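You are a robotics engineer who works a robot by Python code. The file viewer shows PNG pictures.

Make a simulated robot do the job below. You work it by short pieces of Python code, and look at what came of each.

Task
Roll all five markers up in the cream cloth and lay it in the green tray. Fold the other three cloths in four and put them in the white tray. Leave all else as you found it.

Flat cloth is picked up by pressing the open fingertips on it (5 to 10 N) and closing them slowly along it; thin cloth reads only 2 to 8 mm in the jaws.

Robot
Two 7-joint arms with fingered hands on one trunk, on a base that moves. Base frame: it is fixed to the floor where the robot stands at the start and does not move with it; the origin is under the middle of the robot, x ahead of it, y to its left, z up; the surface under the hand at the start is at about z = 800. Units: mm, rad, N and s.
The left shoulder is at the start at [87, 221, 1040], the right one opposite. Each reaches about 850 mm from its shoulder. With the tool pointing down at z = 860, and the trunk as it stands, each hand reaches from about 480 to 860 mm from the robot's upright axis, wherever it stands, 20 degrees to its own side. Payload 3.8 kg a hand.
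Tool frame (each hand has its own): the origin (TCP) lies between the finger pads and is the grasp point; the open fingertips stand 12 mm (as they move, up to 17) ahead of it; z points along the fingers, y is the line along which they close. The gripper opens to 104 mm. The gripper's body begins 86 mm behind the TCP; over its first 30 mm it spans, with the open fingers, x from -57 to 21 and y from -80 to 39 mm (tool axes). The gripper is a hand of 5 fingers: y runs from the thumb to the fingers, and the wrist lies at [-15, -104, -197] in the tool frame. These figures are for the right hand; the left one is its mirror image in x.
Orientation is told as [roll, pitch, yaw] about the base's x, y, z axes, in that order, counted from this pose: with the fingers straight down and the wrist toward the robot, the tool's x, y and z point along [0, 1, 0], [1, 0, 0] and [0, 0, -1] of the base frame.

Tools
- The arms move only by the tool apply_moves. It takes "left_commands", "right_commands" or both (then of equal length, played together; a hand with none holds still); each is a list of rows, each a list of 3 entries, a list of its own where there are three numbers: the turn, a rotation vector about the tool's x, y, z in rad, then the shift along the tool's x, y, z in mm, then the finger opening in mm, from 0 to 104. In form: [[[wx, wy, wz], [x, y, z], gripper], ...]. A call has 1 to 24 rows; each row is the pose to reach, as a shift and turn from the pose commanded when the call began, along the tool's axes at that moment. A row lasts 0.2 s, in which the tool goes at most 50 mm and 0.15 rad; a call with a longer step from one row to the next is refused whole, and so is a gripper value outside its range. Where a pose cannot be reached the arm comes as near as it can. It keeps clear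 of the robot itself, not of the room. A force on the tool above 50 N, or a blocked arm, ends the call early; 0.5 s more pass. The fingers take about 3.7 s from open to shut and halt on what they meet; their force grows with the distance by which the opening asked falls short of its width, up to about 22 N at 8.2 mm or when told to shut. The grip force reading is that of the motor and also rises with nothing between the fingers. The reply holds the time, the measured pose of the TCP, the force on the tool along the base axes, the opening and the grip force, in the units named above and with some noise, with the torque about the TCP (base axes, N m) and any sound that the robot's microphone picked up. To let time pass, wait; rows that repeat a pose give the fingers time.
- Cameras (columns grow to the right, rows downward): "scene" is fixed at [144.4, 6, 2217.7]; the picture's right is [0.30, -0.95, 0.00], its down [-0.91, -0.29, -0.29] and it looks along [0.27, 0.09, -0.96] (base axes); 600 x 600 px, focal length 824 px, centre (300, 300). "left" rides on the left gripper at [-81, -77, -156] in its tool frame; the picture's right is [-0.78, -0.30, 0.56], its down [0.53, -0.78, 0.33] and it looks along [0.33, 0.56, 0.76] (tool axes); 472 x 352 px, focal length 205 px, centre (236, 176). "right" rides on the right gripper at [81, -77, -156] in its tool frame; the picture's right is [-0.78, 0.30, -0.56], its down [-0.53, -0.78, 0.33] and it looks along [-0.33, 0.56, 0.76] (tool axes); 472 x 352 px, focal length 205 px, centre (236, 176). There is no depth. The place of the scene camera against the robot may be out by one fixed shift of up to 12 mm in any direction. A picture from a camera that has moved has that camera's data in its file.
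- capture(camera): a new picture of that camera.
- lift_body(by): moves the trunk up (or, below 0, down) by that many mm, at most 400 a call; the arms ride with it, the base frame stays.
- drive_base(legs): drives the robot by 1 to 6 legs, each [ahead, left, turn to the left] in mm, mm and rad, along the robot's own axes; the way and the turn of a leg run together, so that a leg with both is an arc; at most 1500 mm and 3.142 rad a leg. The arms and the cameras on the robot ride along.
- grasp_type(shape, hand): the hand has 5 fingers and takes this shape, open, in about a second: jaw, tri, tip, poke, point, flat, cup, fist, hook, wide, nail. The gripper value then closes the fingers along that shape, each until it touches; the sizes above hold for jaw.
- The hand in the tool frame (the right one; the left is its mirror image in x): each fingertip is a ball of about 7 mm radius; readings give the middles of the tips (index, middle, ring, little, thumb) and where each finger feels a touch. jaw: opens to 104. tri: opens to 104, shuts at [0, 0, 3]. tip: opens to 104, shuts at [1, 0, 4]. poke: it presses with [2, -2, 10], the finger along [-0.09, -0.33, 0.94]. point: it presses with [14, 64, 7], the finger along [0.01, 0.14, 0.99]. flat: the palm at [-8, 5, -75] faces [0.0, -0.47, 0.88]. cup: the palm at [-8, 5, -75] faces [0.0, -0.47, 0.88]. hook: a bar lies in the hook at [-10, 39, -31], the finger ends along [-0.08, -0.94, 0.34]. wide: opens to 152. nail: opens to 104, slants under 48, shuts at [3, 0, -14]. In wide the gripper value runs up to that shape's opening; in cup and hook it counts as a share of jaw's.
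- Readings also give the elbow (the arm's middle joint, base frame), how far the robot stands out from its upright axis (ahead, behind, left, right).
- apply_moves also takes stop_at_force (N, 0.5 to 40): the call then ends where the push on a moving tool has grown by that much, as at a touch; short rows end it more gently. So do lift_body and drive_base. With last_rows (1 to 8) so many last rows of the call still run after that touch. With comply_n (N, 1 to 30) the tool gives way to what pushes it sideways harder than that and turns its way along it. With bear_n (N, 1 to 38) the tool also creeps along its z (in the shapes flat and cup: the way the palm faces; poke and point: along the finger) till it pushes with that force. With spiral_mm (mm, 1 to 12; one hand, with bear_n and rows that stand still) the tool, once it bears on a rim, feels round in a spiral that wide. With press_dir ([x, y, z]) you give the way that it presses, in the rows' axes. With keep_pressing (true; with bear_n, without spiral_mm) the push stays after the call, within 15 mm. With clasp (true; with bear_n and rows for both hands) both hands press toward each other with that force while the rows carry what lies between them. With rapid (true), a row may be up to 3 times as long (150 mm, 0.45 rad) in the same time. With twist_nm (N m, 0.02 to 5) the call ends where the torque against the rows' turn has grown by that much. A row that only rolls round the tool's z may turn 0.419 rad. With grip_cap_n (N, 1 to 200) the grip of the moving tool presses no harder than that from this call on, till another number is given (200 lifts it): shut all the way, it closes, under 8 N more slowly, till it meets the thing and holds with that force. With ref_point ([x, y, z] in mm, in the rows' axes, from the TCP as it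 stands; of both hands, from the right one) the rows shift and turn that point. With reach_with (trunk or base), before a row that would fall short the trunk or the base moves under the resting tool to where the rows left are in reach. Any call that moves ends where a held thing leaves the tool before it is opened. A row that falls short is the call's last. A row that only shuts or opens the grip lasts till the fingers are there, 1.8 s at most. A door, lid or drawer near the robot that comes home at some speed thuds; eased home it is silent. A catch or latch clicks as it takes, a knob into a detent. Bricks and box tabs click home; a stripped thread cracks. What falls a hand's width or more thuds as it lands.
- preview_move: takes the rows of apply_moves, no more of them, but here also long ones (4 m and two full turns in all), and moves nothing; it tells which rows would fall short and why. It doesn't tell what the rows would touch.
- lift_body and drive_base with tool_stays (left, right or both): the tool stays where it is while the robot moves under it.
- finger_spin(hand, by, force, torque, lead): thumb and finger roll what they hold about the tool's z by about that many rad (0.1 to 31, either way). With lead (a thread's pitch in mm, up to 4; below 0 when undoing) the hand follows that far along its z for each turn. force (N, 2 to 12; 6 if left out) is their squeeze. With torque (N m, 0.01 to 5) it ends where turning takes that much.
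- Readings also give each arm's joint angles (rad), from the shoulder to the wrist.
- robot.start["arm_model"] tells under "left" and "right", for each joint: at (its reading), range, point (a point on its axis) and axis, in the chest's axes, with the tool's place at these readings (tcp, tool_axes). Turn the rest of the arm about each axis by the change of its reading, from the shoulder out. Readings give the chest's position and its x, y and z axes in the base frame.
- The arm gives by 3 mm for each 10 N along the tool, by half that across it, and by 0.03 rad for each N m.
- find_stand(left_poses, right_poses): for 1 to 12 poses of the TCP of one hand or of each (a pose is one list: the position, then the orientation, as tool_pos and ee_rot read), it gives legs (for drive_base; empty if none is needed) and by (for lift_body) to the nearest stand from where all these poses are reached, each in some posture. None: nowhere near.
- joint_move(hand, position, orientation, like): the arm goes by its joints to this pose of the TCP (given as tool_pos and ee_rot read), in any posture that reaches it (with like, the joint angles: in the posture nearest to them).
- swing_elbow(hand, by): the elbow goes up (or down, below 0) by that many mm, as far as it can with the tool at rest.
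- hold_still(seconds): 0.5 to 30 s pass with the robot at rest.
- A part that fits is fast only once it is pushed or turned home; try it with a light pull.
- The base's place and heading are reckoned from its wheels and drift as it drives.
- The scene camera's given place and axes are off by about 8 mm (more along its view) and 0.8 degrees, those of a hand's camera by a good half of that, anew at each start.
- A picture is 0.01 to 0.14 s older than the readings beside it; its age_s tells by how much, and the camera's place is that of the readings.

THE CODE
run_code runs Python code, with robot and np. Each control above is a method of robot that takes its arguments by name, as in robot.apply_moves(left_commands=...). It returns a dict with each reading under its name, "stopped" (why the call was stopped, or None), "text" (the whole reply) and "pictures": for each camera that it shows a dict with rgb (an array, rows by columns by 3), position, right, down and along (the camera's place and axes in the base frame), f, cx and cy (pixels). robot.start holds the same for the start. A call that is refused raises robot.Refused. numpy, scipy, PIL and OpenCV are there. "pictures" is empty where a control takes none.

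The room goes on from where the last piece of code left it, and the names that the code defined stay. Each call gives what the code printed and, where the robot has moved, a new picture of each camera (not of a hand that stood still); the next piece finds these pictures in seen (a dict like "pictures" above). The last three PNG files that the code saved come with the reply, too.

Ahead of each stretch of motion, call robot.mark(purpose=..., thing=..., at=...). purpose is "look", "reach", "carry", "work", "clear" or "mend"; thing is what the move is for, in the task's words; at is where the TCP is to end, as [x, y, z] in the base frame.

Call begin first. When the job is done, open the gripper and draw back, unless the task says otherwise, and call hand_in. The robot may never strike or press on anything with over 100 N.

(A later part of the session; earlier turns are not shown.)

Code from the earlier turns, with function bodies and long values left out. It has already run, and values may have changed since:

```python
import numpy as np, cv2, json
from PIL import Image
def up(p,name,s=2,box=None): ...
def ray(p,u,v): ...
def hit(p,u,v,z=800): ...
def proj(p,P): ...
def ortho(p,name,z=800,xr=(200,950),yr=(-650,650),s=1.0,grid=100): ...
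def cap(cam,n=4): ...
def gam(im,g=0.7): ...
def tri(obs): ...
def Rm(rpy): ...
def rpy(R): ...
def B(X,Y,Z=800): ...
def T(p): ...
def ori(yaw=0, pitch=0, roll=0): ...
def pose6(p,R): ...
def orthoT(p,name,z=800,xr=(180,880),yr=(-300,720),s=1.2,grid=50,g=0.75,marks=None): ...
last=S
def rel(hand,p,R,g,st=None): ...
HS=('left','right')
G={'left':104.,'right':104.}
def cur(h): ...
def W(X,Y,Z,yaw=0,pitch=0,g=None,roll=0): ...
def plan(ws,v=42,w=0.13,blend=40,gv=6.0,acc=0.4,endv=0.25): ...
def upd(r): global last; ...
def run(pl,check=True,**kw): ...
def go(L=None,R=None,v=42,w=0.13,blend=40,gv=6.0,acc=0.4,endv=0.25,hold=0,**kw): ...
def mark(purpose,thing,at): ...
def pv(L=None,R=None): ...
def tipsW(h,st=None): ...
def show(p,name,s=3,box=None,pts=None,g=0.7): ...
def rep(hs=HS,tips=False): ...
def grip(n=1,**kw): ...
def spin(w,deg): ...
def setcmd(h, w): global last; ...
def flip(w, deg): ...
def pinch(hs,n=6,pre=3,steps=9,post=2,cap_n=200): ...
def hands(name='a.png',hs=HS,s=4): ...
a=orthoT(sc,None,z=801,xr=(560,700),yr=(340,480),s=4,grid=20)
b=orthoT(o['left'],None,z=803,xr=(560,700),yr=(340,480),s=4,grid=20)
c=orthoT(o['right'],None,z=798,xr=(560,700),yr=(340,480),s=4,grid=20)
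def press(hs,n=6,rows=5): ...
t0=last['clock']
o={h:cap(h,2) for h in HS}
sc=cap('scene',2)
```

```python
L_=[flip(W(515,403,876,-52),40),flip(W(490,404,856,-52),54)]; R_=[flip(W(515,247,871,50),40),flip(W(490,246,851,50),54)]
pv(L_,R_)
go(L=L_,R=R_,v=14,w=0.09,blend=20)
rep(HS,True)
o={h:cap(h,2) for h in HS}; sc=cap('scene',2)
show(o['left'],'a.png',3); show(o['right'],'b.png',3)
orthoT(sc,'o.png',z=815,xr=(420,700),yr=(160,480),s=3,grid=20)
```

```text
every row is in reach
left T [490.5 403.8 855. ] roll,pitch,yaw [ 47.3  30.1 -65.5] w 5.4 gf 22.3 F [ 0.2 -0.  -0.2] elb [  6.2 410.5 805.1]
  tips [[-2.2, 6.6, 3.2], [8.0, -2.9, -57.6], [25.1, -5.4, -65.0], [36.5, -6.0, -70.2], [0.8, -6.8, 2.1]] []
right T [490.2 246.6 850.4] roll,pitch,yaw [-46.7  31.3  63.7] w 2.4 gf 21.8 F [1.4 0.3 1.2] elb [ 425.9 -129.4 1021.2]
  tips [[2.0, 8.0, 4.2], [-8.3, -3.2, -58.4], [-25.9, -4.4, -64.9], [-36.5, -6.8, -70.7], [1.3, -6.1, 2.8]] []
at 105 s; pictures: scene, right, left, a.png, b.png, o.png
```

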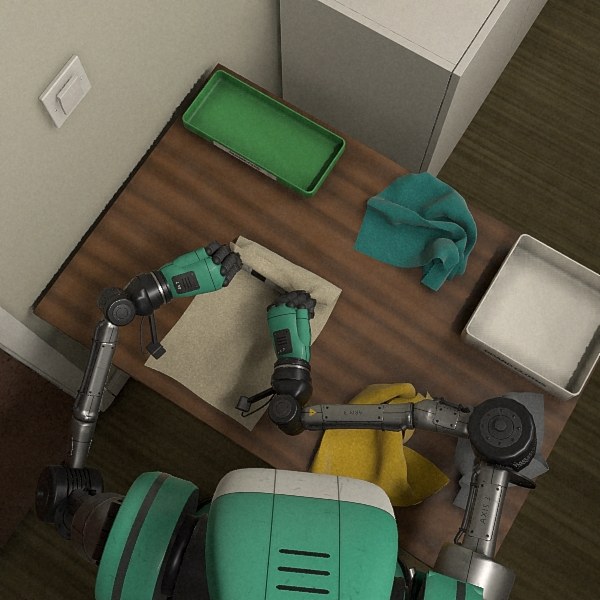

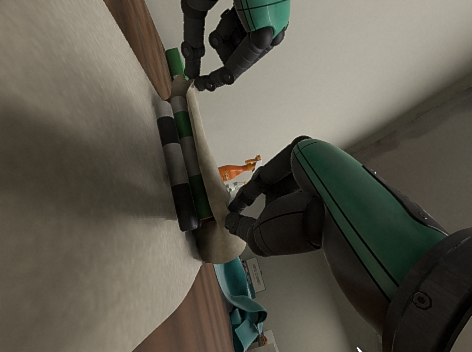

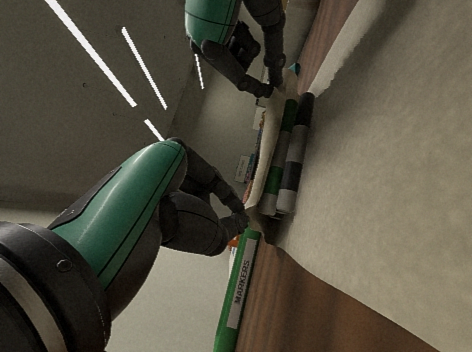

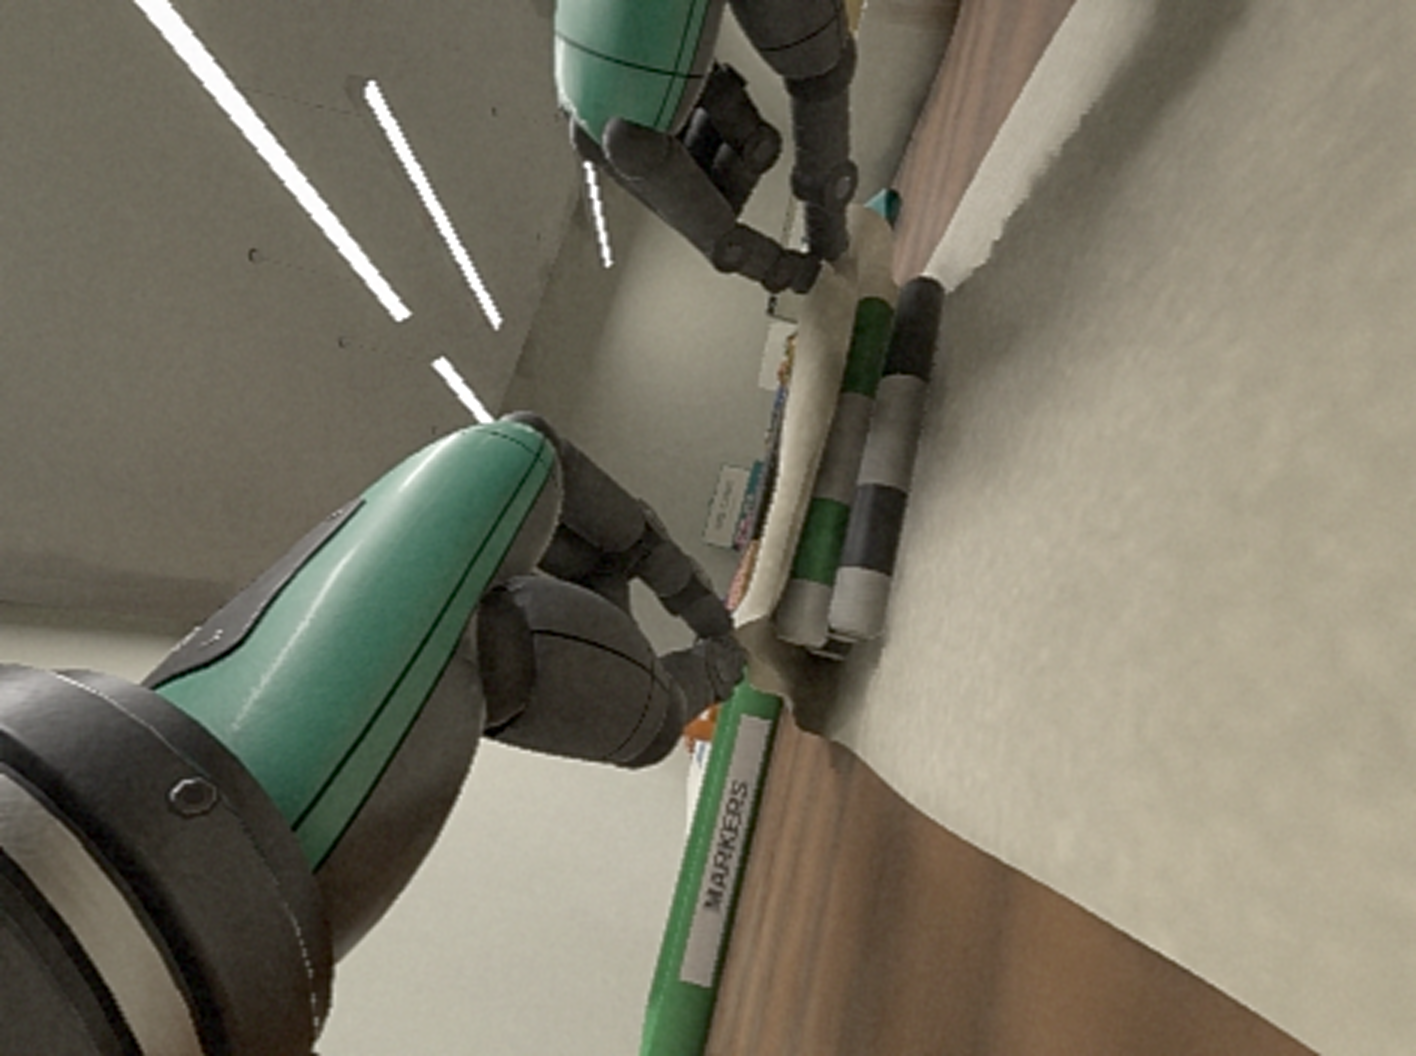

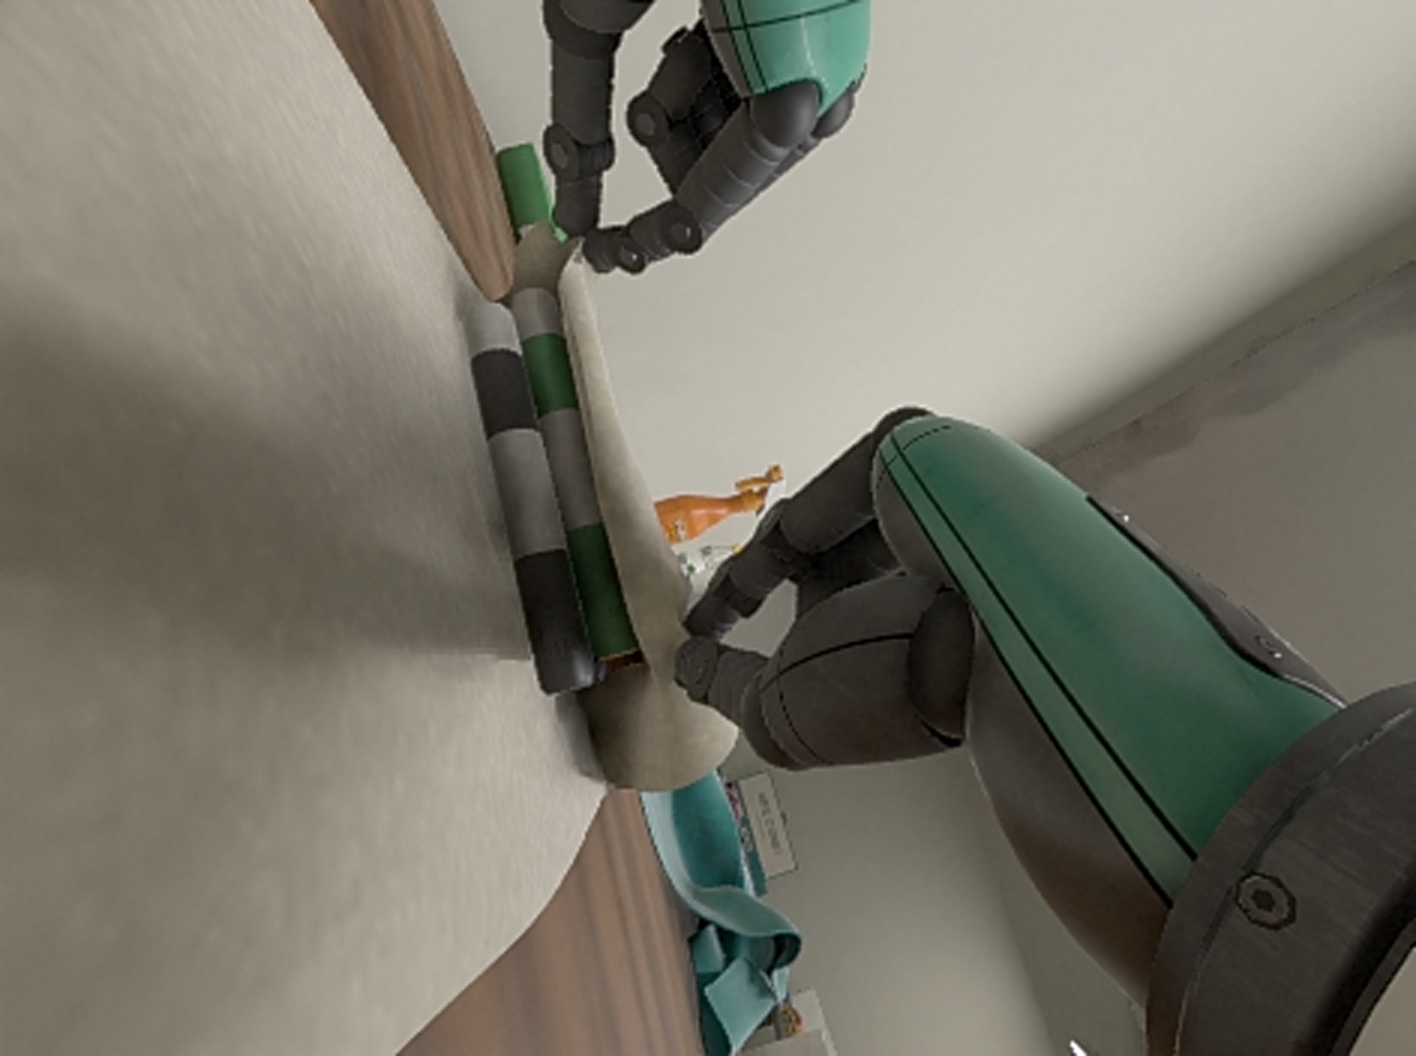

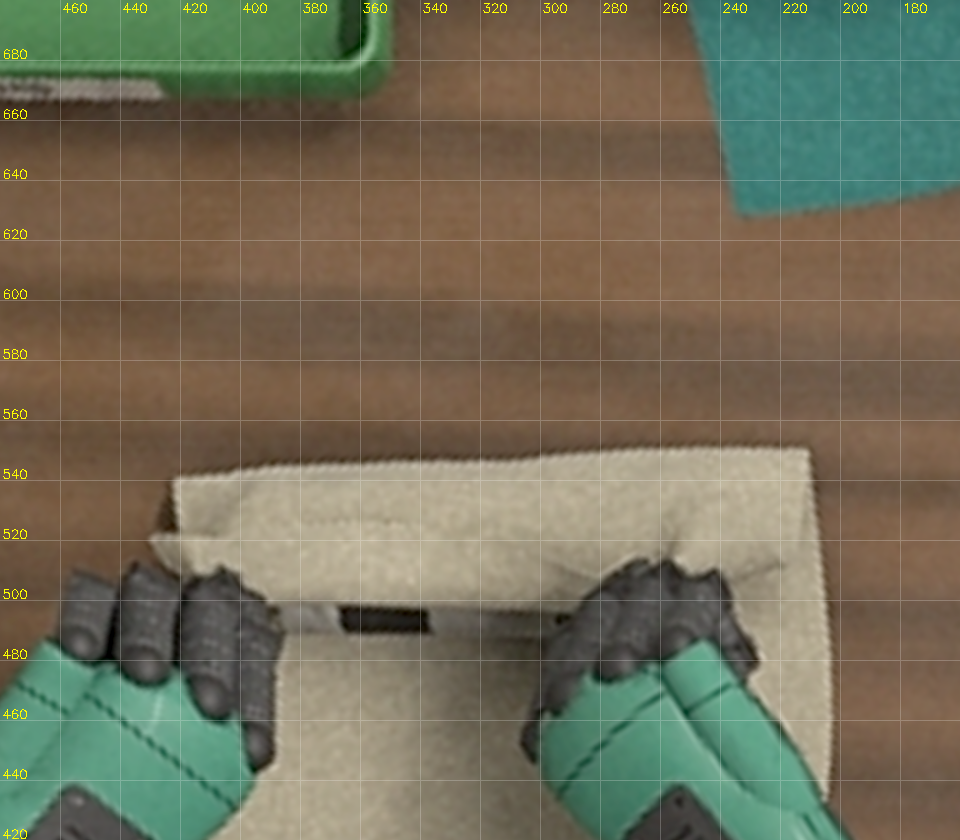

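```python
print(T(o['left']['position']),T(o['right']['position']))
go(L=[flip(W(484,404,847,-52),54)],R=[flip(W(481,246,834,50),54)],v=8)
rep(HS,True)
mark('clear','cream cloth',B(440,440,880))
grip(left=26)
rep(HS,True)
o={h:cap(h,2) for h in HS}; sc=cap('scene',2)
Image.fromarray(np.hstack([show(o['left'],None,4,(170,20,370,300)),show(o['right'],None,4,(100,20,300,300))])).save('b.png')
orthoT(sc,'o.png',z=815,xr=(420,600),yr=(160,480),s=3,grid=20)
```

```text
[299.7 414.8 856.5] [298.4 240.1 850.7]
left T [484.5 404.  847.5] roll,pitch,yaw [ 47.2  30.  -65.4] w 5.4 gf 21.6 F [ 0.3 -0.  -0.3] elb [  0.3 405.9 803. ]
  tips [[-2.2, 6.6, 3.2], [8.0, -2.9, -57.6], [25.1, -5.4, -65.0], [36.5, -6.0, -70.2], [0.8, -6.8, 2.1]] []
right T [481.4 246.1 834.5] roll,pitch,yaw [-46.6  31.3  63.7] w 2.4 gf 22.1 F [1.3 0.3 0.8] elb [ 424.2 -122.7 1014. ]
  tips [[2.0, 8.0, 4.2], [-8.3, -3.2, -58.4], [-25.9, -4.4, -64.9], [-36.5, -6.8, -70.7], [1.3, -6.1, 2.8]] []
left T [484.7 404.1 847. ] roll,pitch,yaw [ 47.2  30.  -65.5] w 24.3 gf 0.1 F [ 0.3  0.1 -0.2] elb [  0.3 405.9 803. ]
  tips [[0.0, 20.1, 4.0], [8.2, -4.2, -48.1], [24.8, -6.8, -55.0], [36.0, -7.5, -61.7], [0.6, -20.6, 2.6]] []
right T [481.4 246.  834.4] roll,pitch,yaw [-46.6  31.3  63.7] w 2.4 gf 21.9 F [1.2 0.5 0.9] elb [ 424.2 -122.7 1014. ]
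  tips [[2.0, 8.0, 4.2], [-8.3, -3.2, -58.4], [-25.9, -4.4, -64.9], [-36.5, -6.8, -70.7], [1.3, -6.1, 2.8]] []
at 108 s; pictures: scene, right, left, b.png, o.png
```

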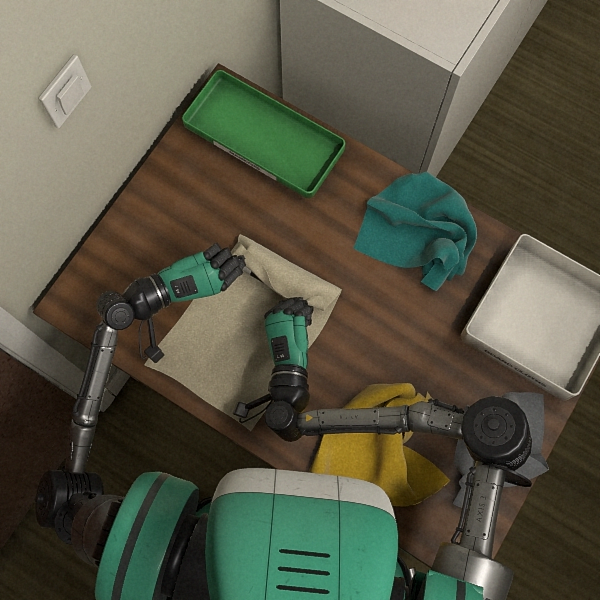

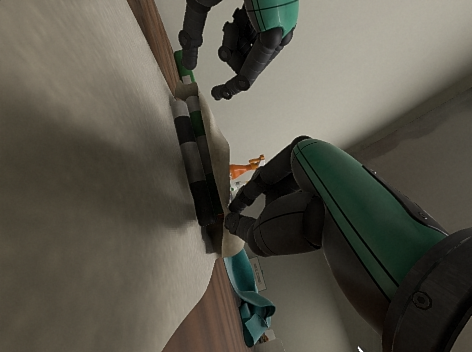

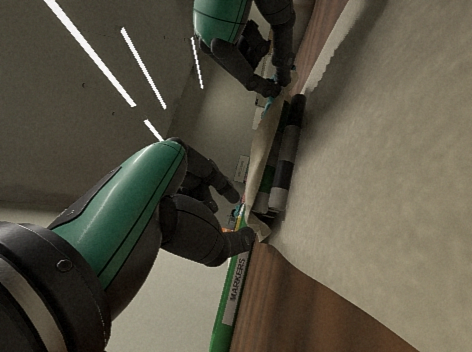

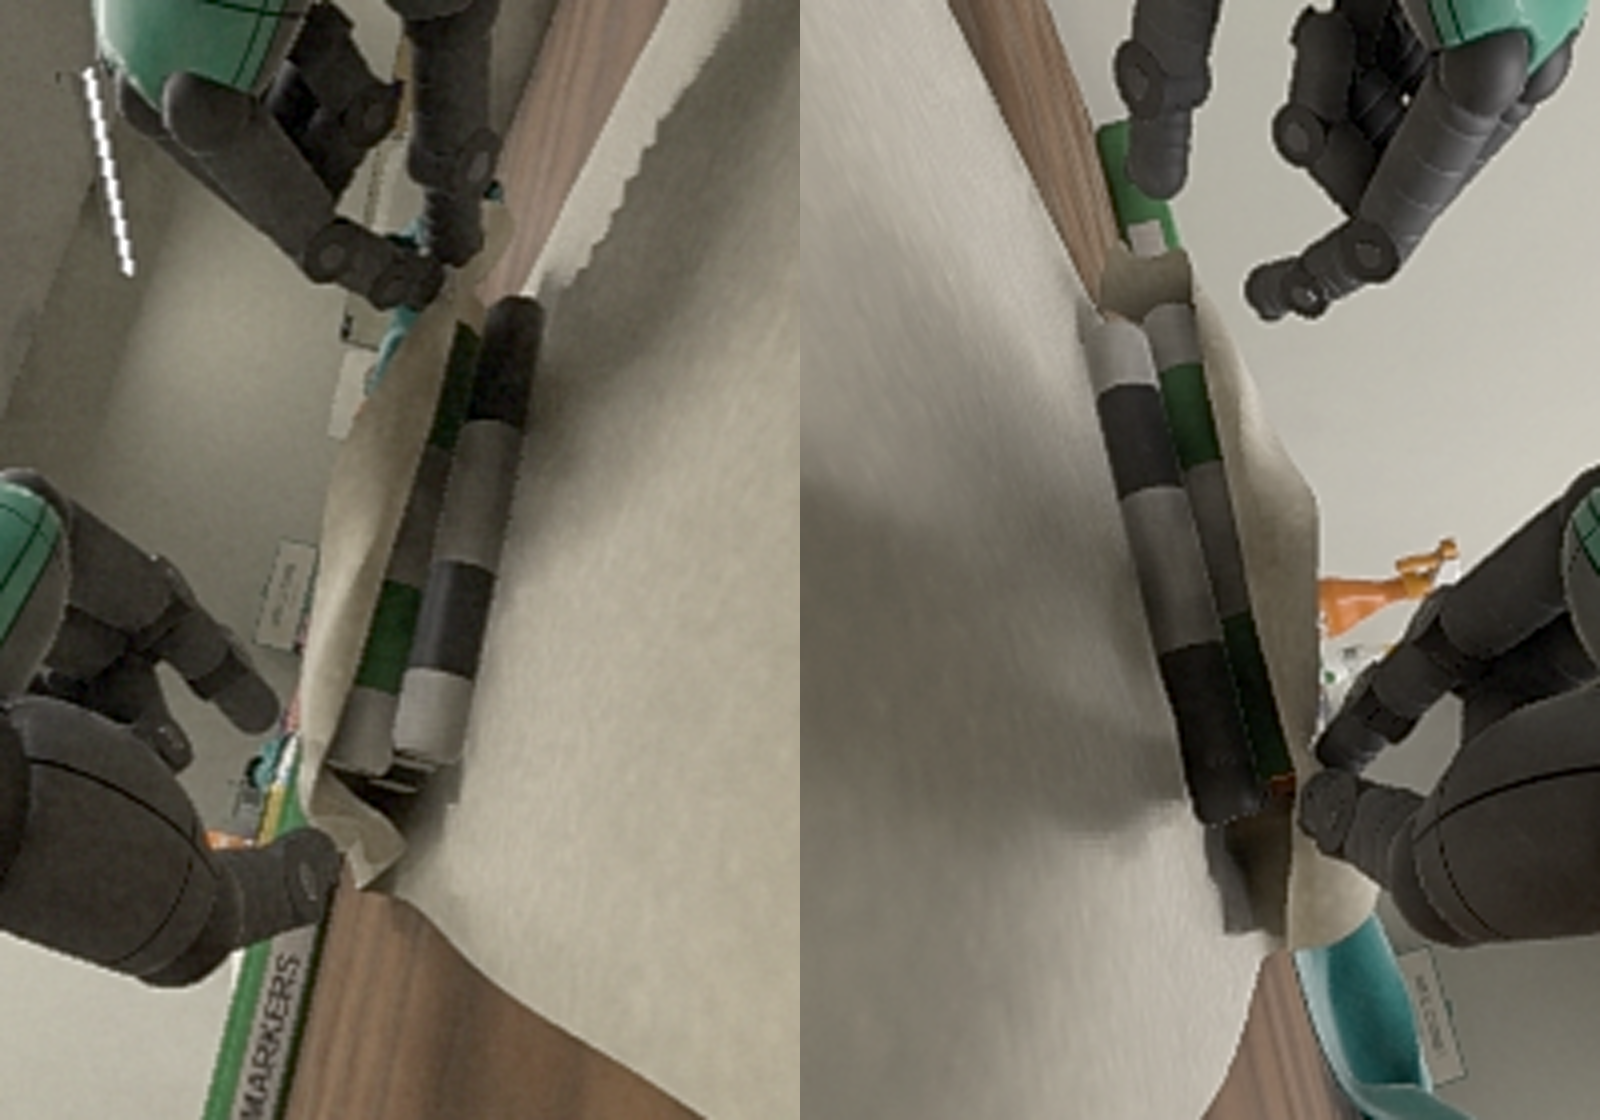

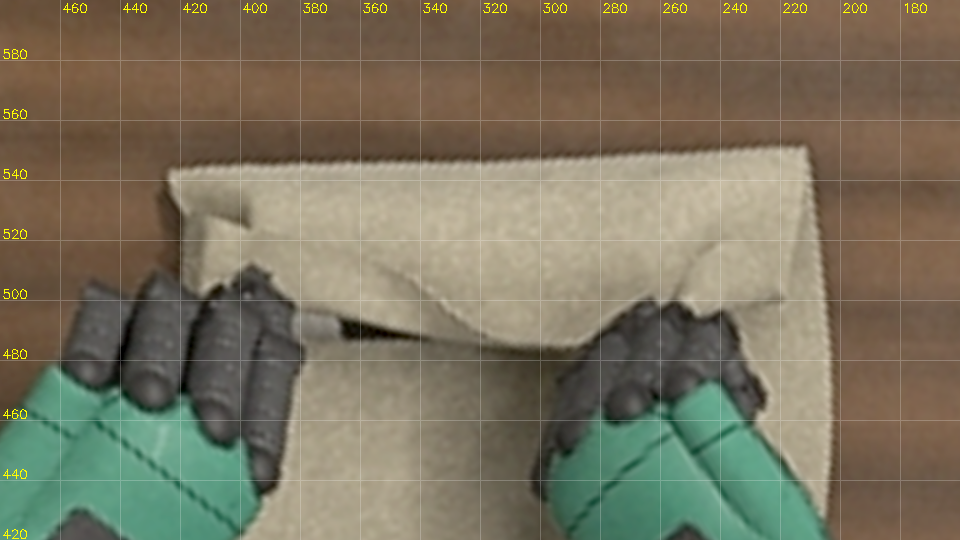

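```python
grip(right=26)
L_=[flip(W(465,412,875,-52,0,28),48),W(330,425,890,-30,10,32),W(272,417,850,-30,0,32)]
R_=[flip(W(462,240,868,50,0,28),48),W(330,228,885,30,10,32),W(272,232,845,30,0,32)]
pv(L_+[W(270,417,812,-30)],R_+[W(270,232,806,30)])
mark('reach','cream cloth',B(270,417,814))
go(L=L_,R=R_)
rep(HS,True)
o={h:cap(h,2) for h in HS}; sc=cap('scene',3)
a=orthoT(o['left'],None,z=803,xr=(210,600),yr=(180,470),s=2.5,grid=20); b=orthoT(o['right'],None,z=798,xr=(210,600),yr=(180,470),s=2.5,grid=20)
Image.fromarray(np.hstack([a,b])).save('a.png')
orthoT(sc,'o.png',z=815,xr=(420,600),yr=(160,480),s=3,grid=20)
```

```text
every row is in reach
left T [271.  416.9 849.7] roll,pitch,yaw [  0.3  -0.1 -29.7] w 28.8 gf 0.1 F [0.  0.  0.2] elb [-88.2 445.1 871. ]
  tips [[0.5, 22.2, 3.9], [7.7, -3.8, -47.2], [24.8, -6.8, -55.0], [36.0, -7.5, -61.7], [0.7, -24.1, 2.8]] []
right T [271.3 231.5 844.2] roll,pitch,yaw [-0.1  0.3 30. ] w 30.6 gf 0.1 F [ 0.4 -0.3  0.6] elb [ 409.5  -77.1 1023.2]
  tips [[-0.5, 23.2, 4.3], [-9.8, -3.9, -46.9], [-25.2, -7.0, -55.1], [-35.9, -8.9, -61.3], [-0.4, -24.8, 3.2]] []
at 112 s; pictures: scene, right, left, a.png, o.png
```

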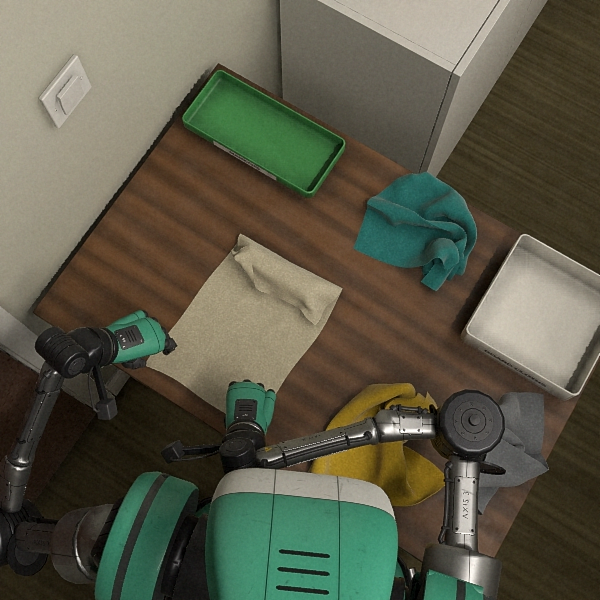

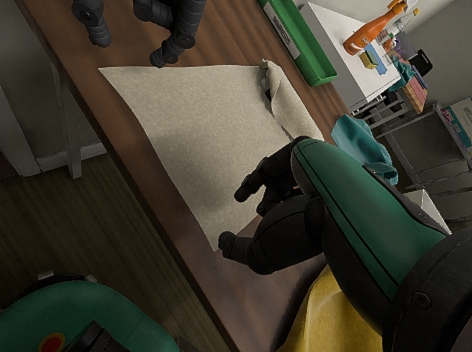

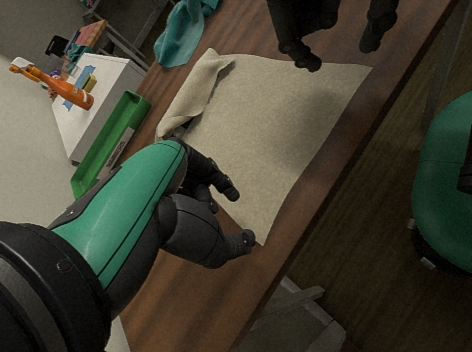

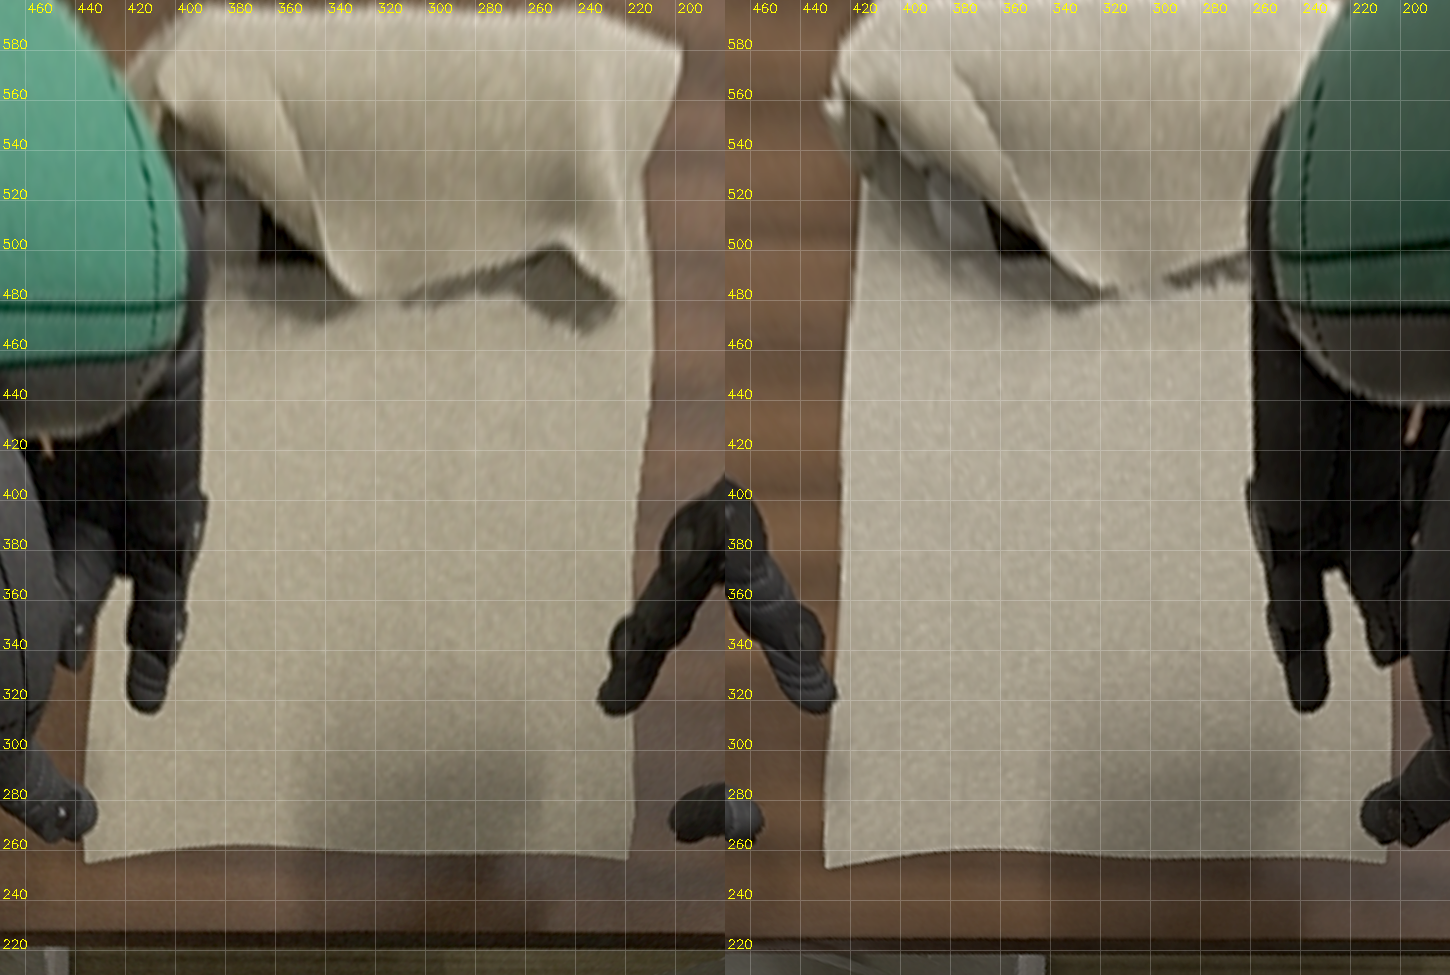

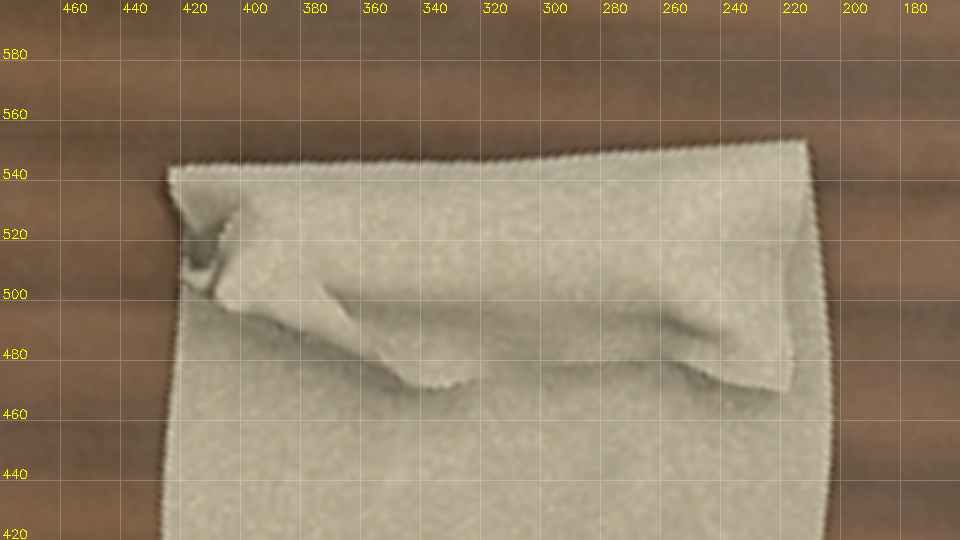

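```python
go(L=[W(270,411,830,-30,0,34),W(270,411,817,-30,0,34)],R=[W(269,231,824,30,0,34),W(269,231,812,30,0,34)],v=20,blend=5)
hands('b.png')
pinch(HS,n=7,pre=6,steps=11,post=2)
rep(HS,True); o=hands()
```

```text
left T [269.4 410.7 807.9] roll,pitch,yaw [  0.2   0.3 -30.1] w 3.3 gf 22.0 F [-1.8  1.6  7.7] elb [-104.6  423.3  857.9]
  tips [[-3.9, -7.5, -1.9], [8.5, -2.0, -57.8], [25.0, -3.4, -65.5], [37.1, -5.0, -71.0], [6.0, 5.1, -3.0]] ['left_touch: [-, -, -, -, [1.3, 1.5, -2.8]]']
right T [269.2 232.  807.3] roll,pitch,yaw [ 0.3  0.2 29.9] w 5.4 gf 22.4 F [ 0.4 -0.5  5.5] elb [ 408.4  -77.  1014.9]
  tips [[2.8, 3.7, 1.9], [-8.6, -2.3, -57.4], [-24.4, -4.5, -64.5], [-37.9, -6.4, -70.3], [0.4, -3.8, 1.1]] []
at 120 s; pictures: scene, right, left, b.png, a.png
```

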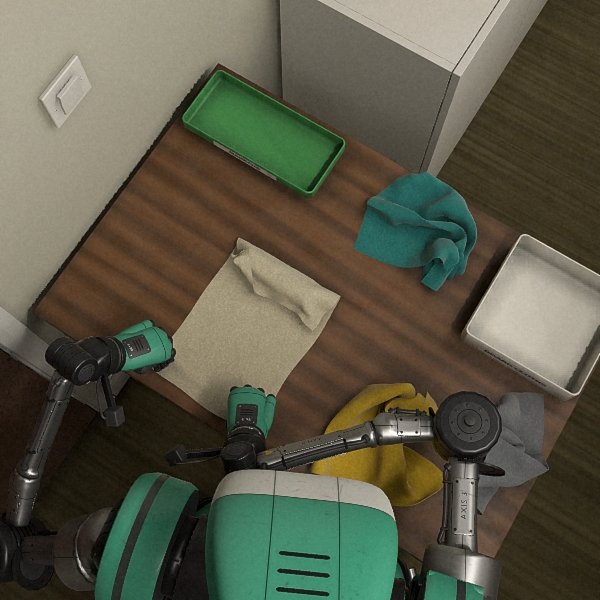

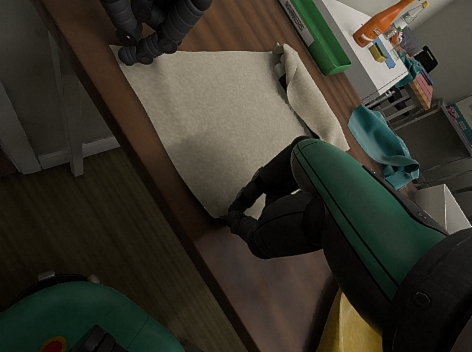

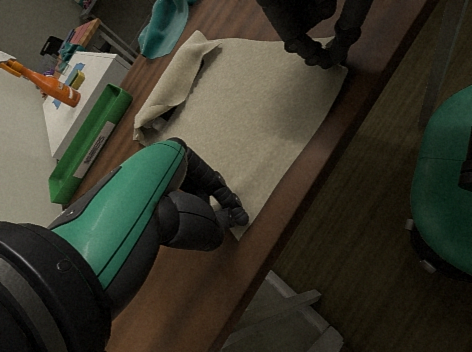

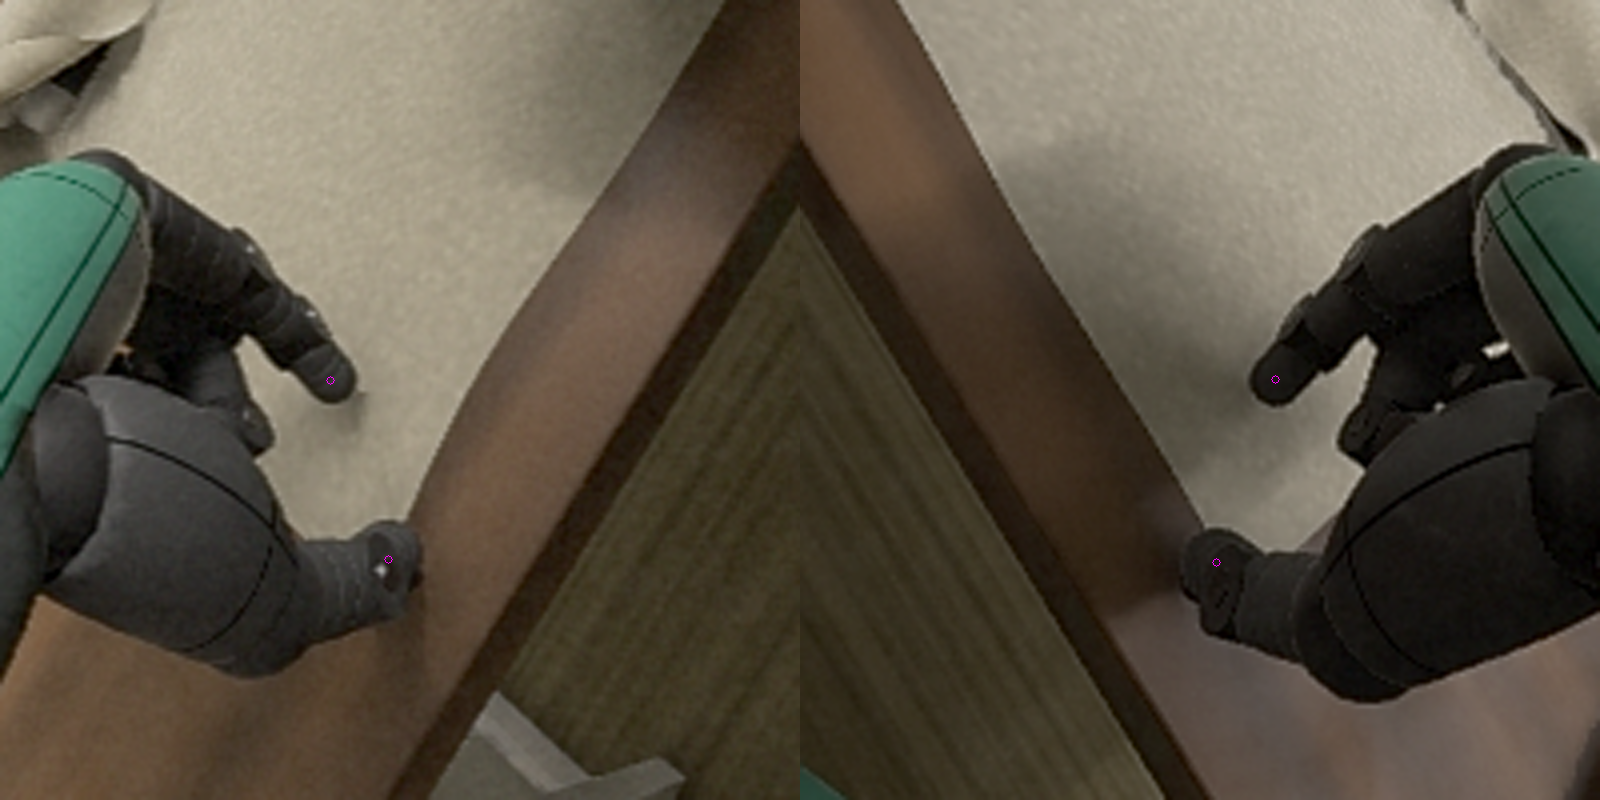

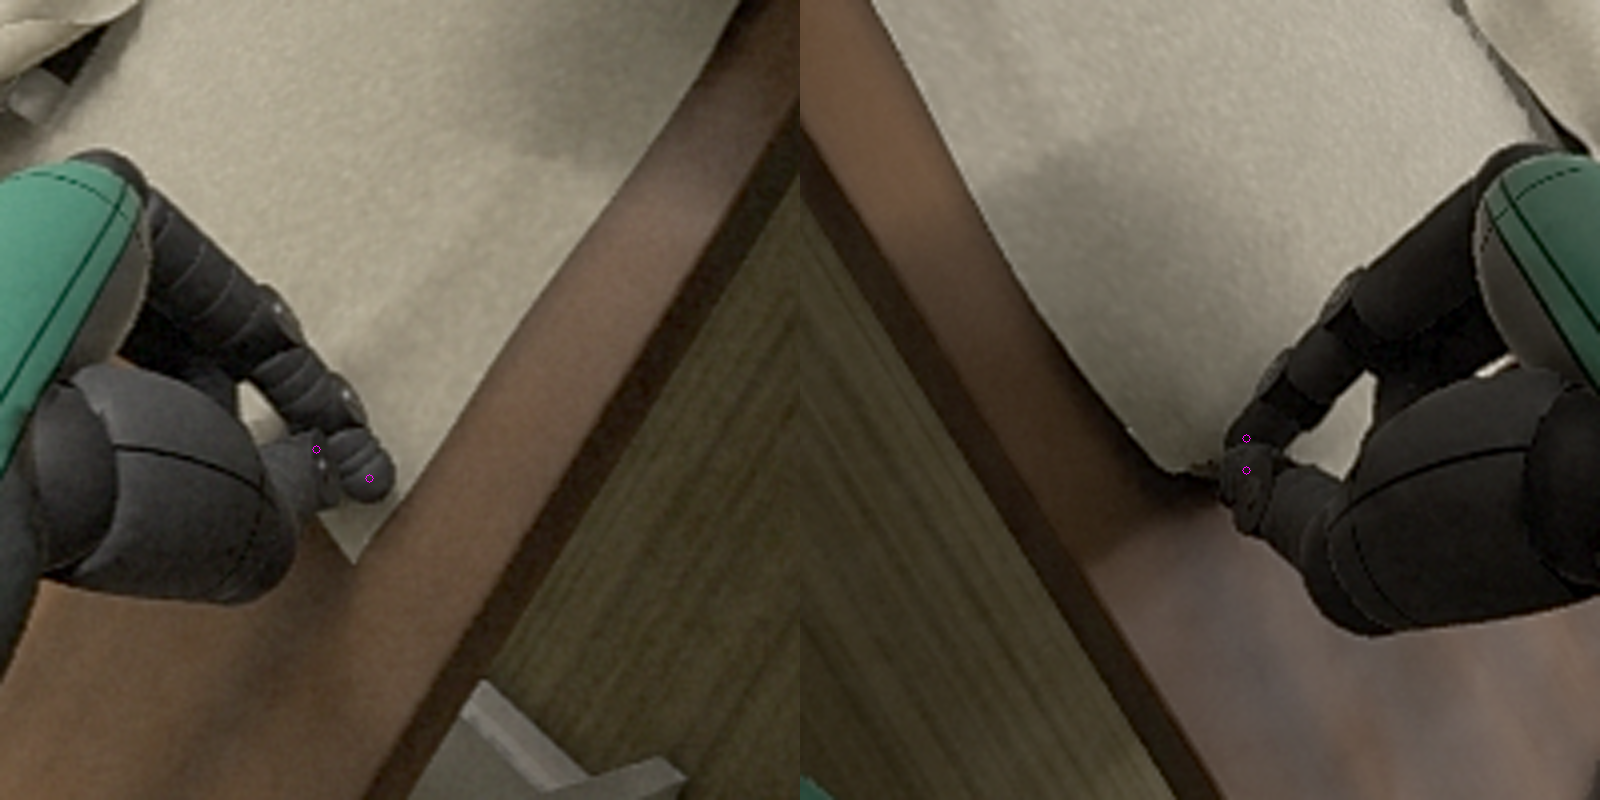

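```python
mark('mend','cream cloth',B(272,411,835))
go(L=[W(270,411,835,-30,0,12)],R=[W(272,232,820,30,0,0)],v=12)
rep(HS,True)
upd(robot.grasp_type(shape='tri',hand='left')); G['left']=104
rep(HS,True)
o=hands('b.png'); sc=cap('scene',2)
a=orthoT(o['left'],None,z=802,xr=(210,400),yr=(180,470),s=2.7,grid=20); b=orthoT(o['right'],None,z=798,xr=(210,400),yr=(180,470),s=2.7,grid=20)
Image.fromarray(np.hstack([a,b])).save('a.png')
```

```text
left T [270.6 410.9 831.2] roll,pitch,yaw [ -0.2  -0.4 -30.2] w 9.9 gf 0.1 F [-0.1 -0.  -0.2] elb [-94.5 437.4 865.9]
  tips [[-1.0, 13.3, 3.7], [9.1, -3.0, -48.3], [24.2, -6.5, -57.3], [36.9, -8.6, -61.6], [1.7, -13.8, 2.8]] []
right T [271.6 231.5 817. ] roll,pitch,yaw [ 0.2 -0.  30. ] w 0.0 gf 0.1 F [ 0.1 -0.5  0. ] elb [ 409.9  -78.8 1018. ]
  tips [[0.7, 6.8, 4.3], [-8.9, -4.0, -49.2], [-24.6, -6.8, -58.2], [-35.9, -7.8, -63.5], [-0.3, -6.5, 2.2]] []
STOPPED stopped in row 5 (right hand): the held thing left the tool; the commanded pose is now the measured one
left T [270.5 411.  830.9] roll,pitch,yaw [ -0.3  -0.4 -30.2] w 95.4 gf 0.1 F [ 0.  -0.1 -0.3] elb [-94.5 437.4 865.9]
  tips [[-8.2, 55.4, 4.2], [9.9, 53.3, 3.9], [25.2, -6.9, -55.3], [36.9, -8.6, -61.6], [-0.6, -59.6, 1.5]] []
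right T [271.9 231.5 816.9] roll,pitch,yaw [ 0.2 -0.  29.9] w 0.0 gf 22.2 F [ 0.2 -0.6  0.1] elb [ 409.9  -78.8 1018. ]
  tips [[1.5, 5.0, 4.2], [-9.0, -3.2, -51.0], [-24.5, -7.2, -59.0], [-35.9, -7.2, -65.2], [-4.3, -0.4, 2.3]] []
at 125 s; pictures: scene, right, left, b.png, a.png
```

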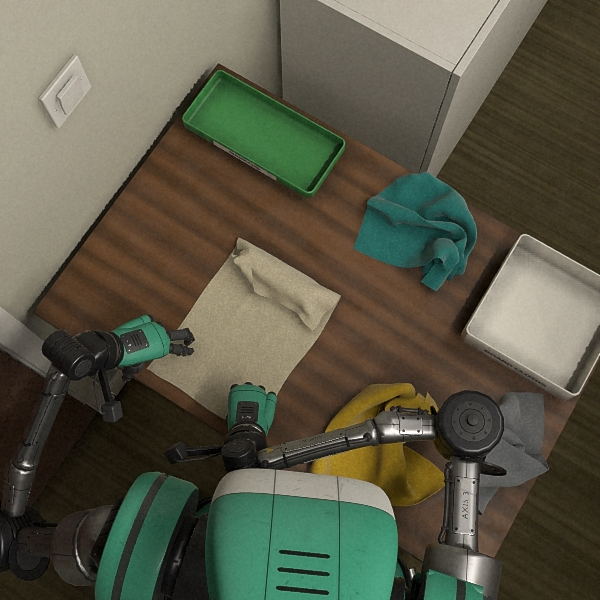

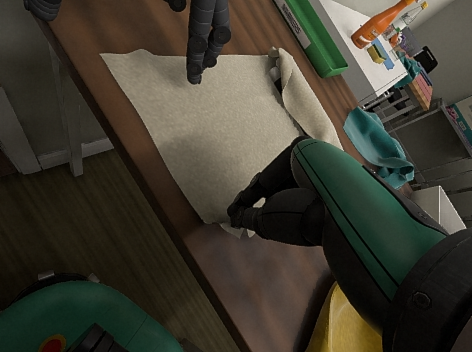

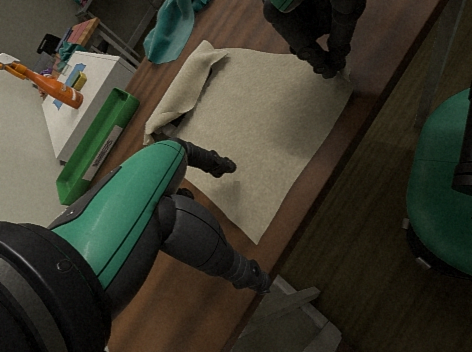

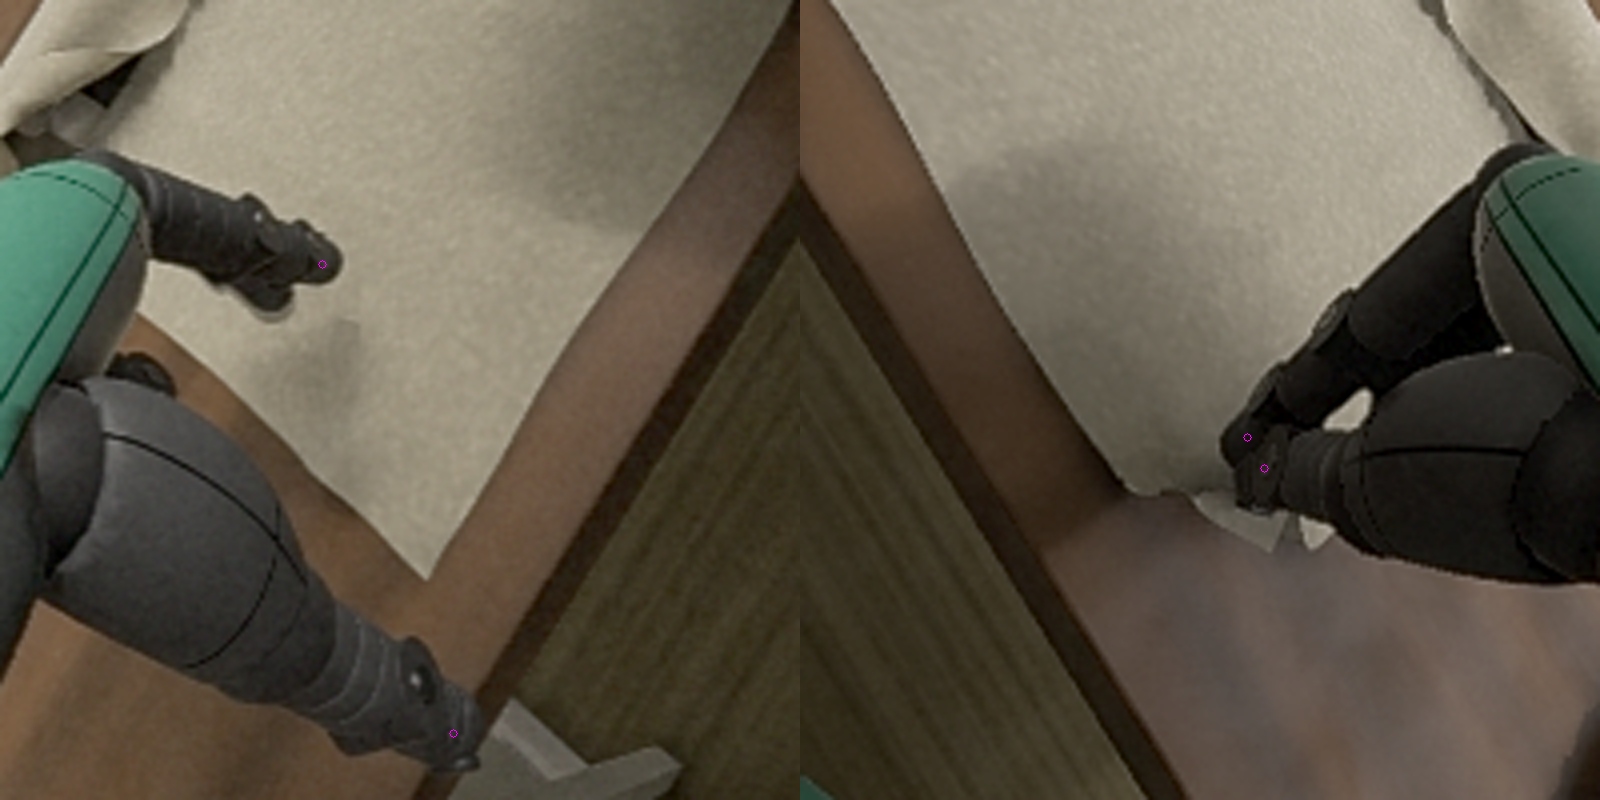

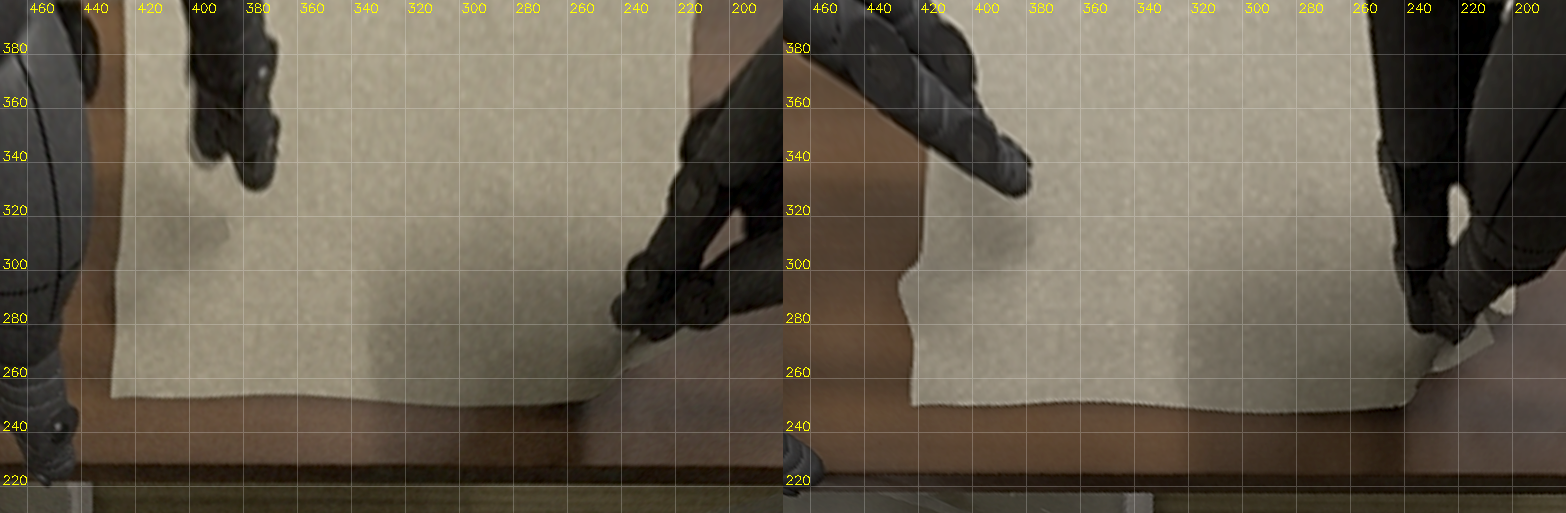

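```python
G['right']=0
go(L=[W(280,404,828,-30,1.3,60)],R=[W(280,240,838,30,1.3,20)],gv=9)
upd(robot.grasp_type(shape='tri',hand='right')); G['right']=104
rep(HS,True)
o=hands('b.png'); sc=cap('scene',2)
a=orthoT(o['left'],None,z=802,xr=(210,400),yr=(180,470),s=2.7,grid=20); b=orthoT(o['right'],None,z=798,xr=(210,400),yr=(180,470),s=2.7,grid=20)
Image.fromarray(np.hstack([a,b])).save('a.png')
```

```text
left T [280.1 403.8 828.3] roll,pitch,yaw [ -0.1   1.3 -30.1] w 59.4 gf 0.1 F [-0.2 -0.1  0. ] elb [-92.1 435.9 864. ]
  tips [[-7.8, 37.3, 3.4], [9.8, 38.8, 3.6], [25.2, -6.9, -55.3], [36.9, -8.6, -61.6], [-0.2, -37.7, 3.1]] []
right T [280.  239.7 838. ] roll,pitch,yaw [ 0.3  1.  30. ] w 96.0 gf 0.2 F [ 0.1 -0.4  0.2] elb [ 409.6  -76.8 1026.9]
  tips [[7.7, 56.0, 3.3], [-9.3, 55.5, 4.4], [-25.7, -7.8, -56.7], [-35.7, -8.3, -61.6], [1.3, -58.1, 1.6]] []
at 132 s; pictures: scene, right, left, b.png, a.png
```

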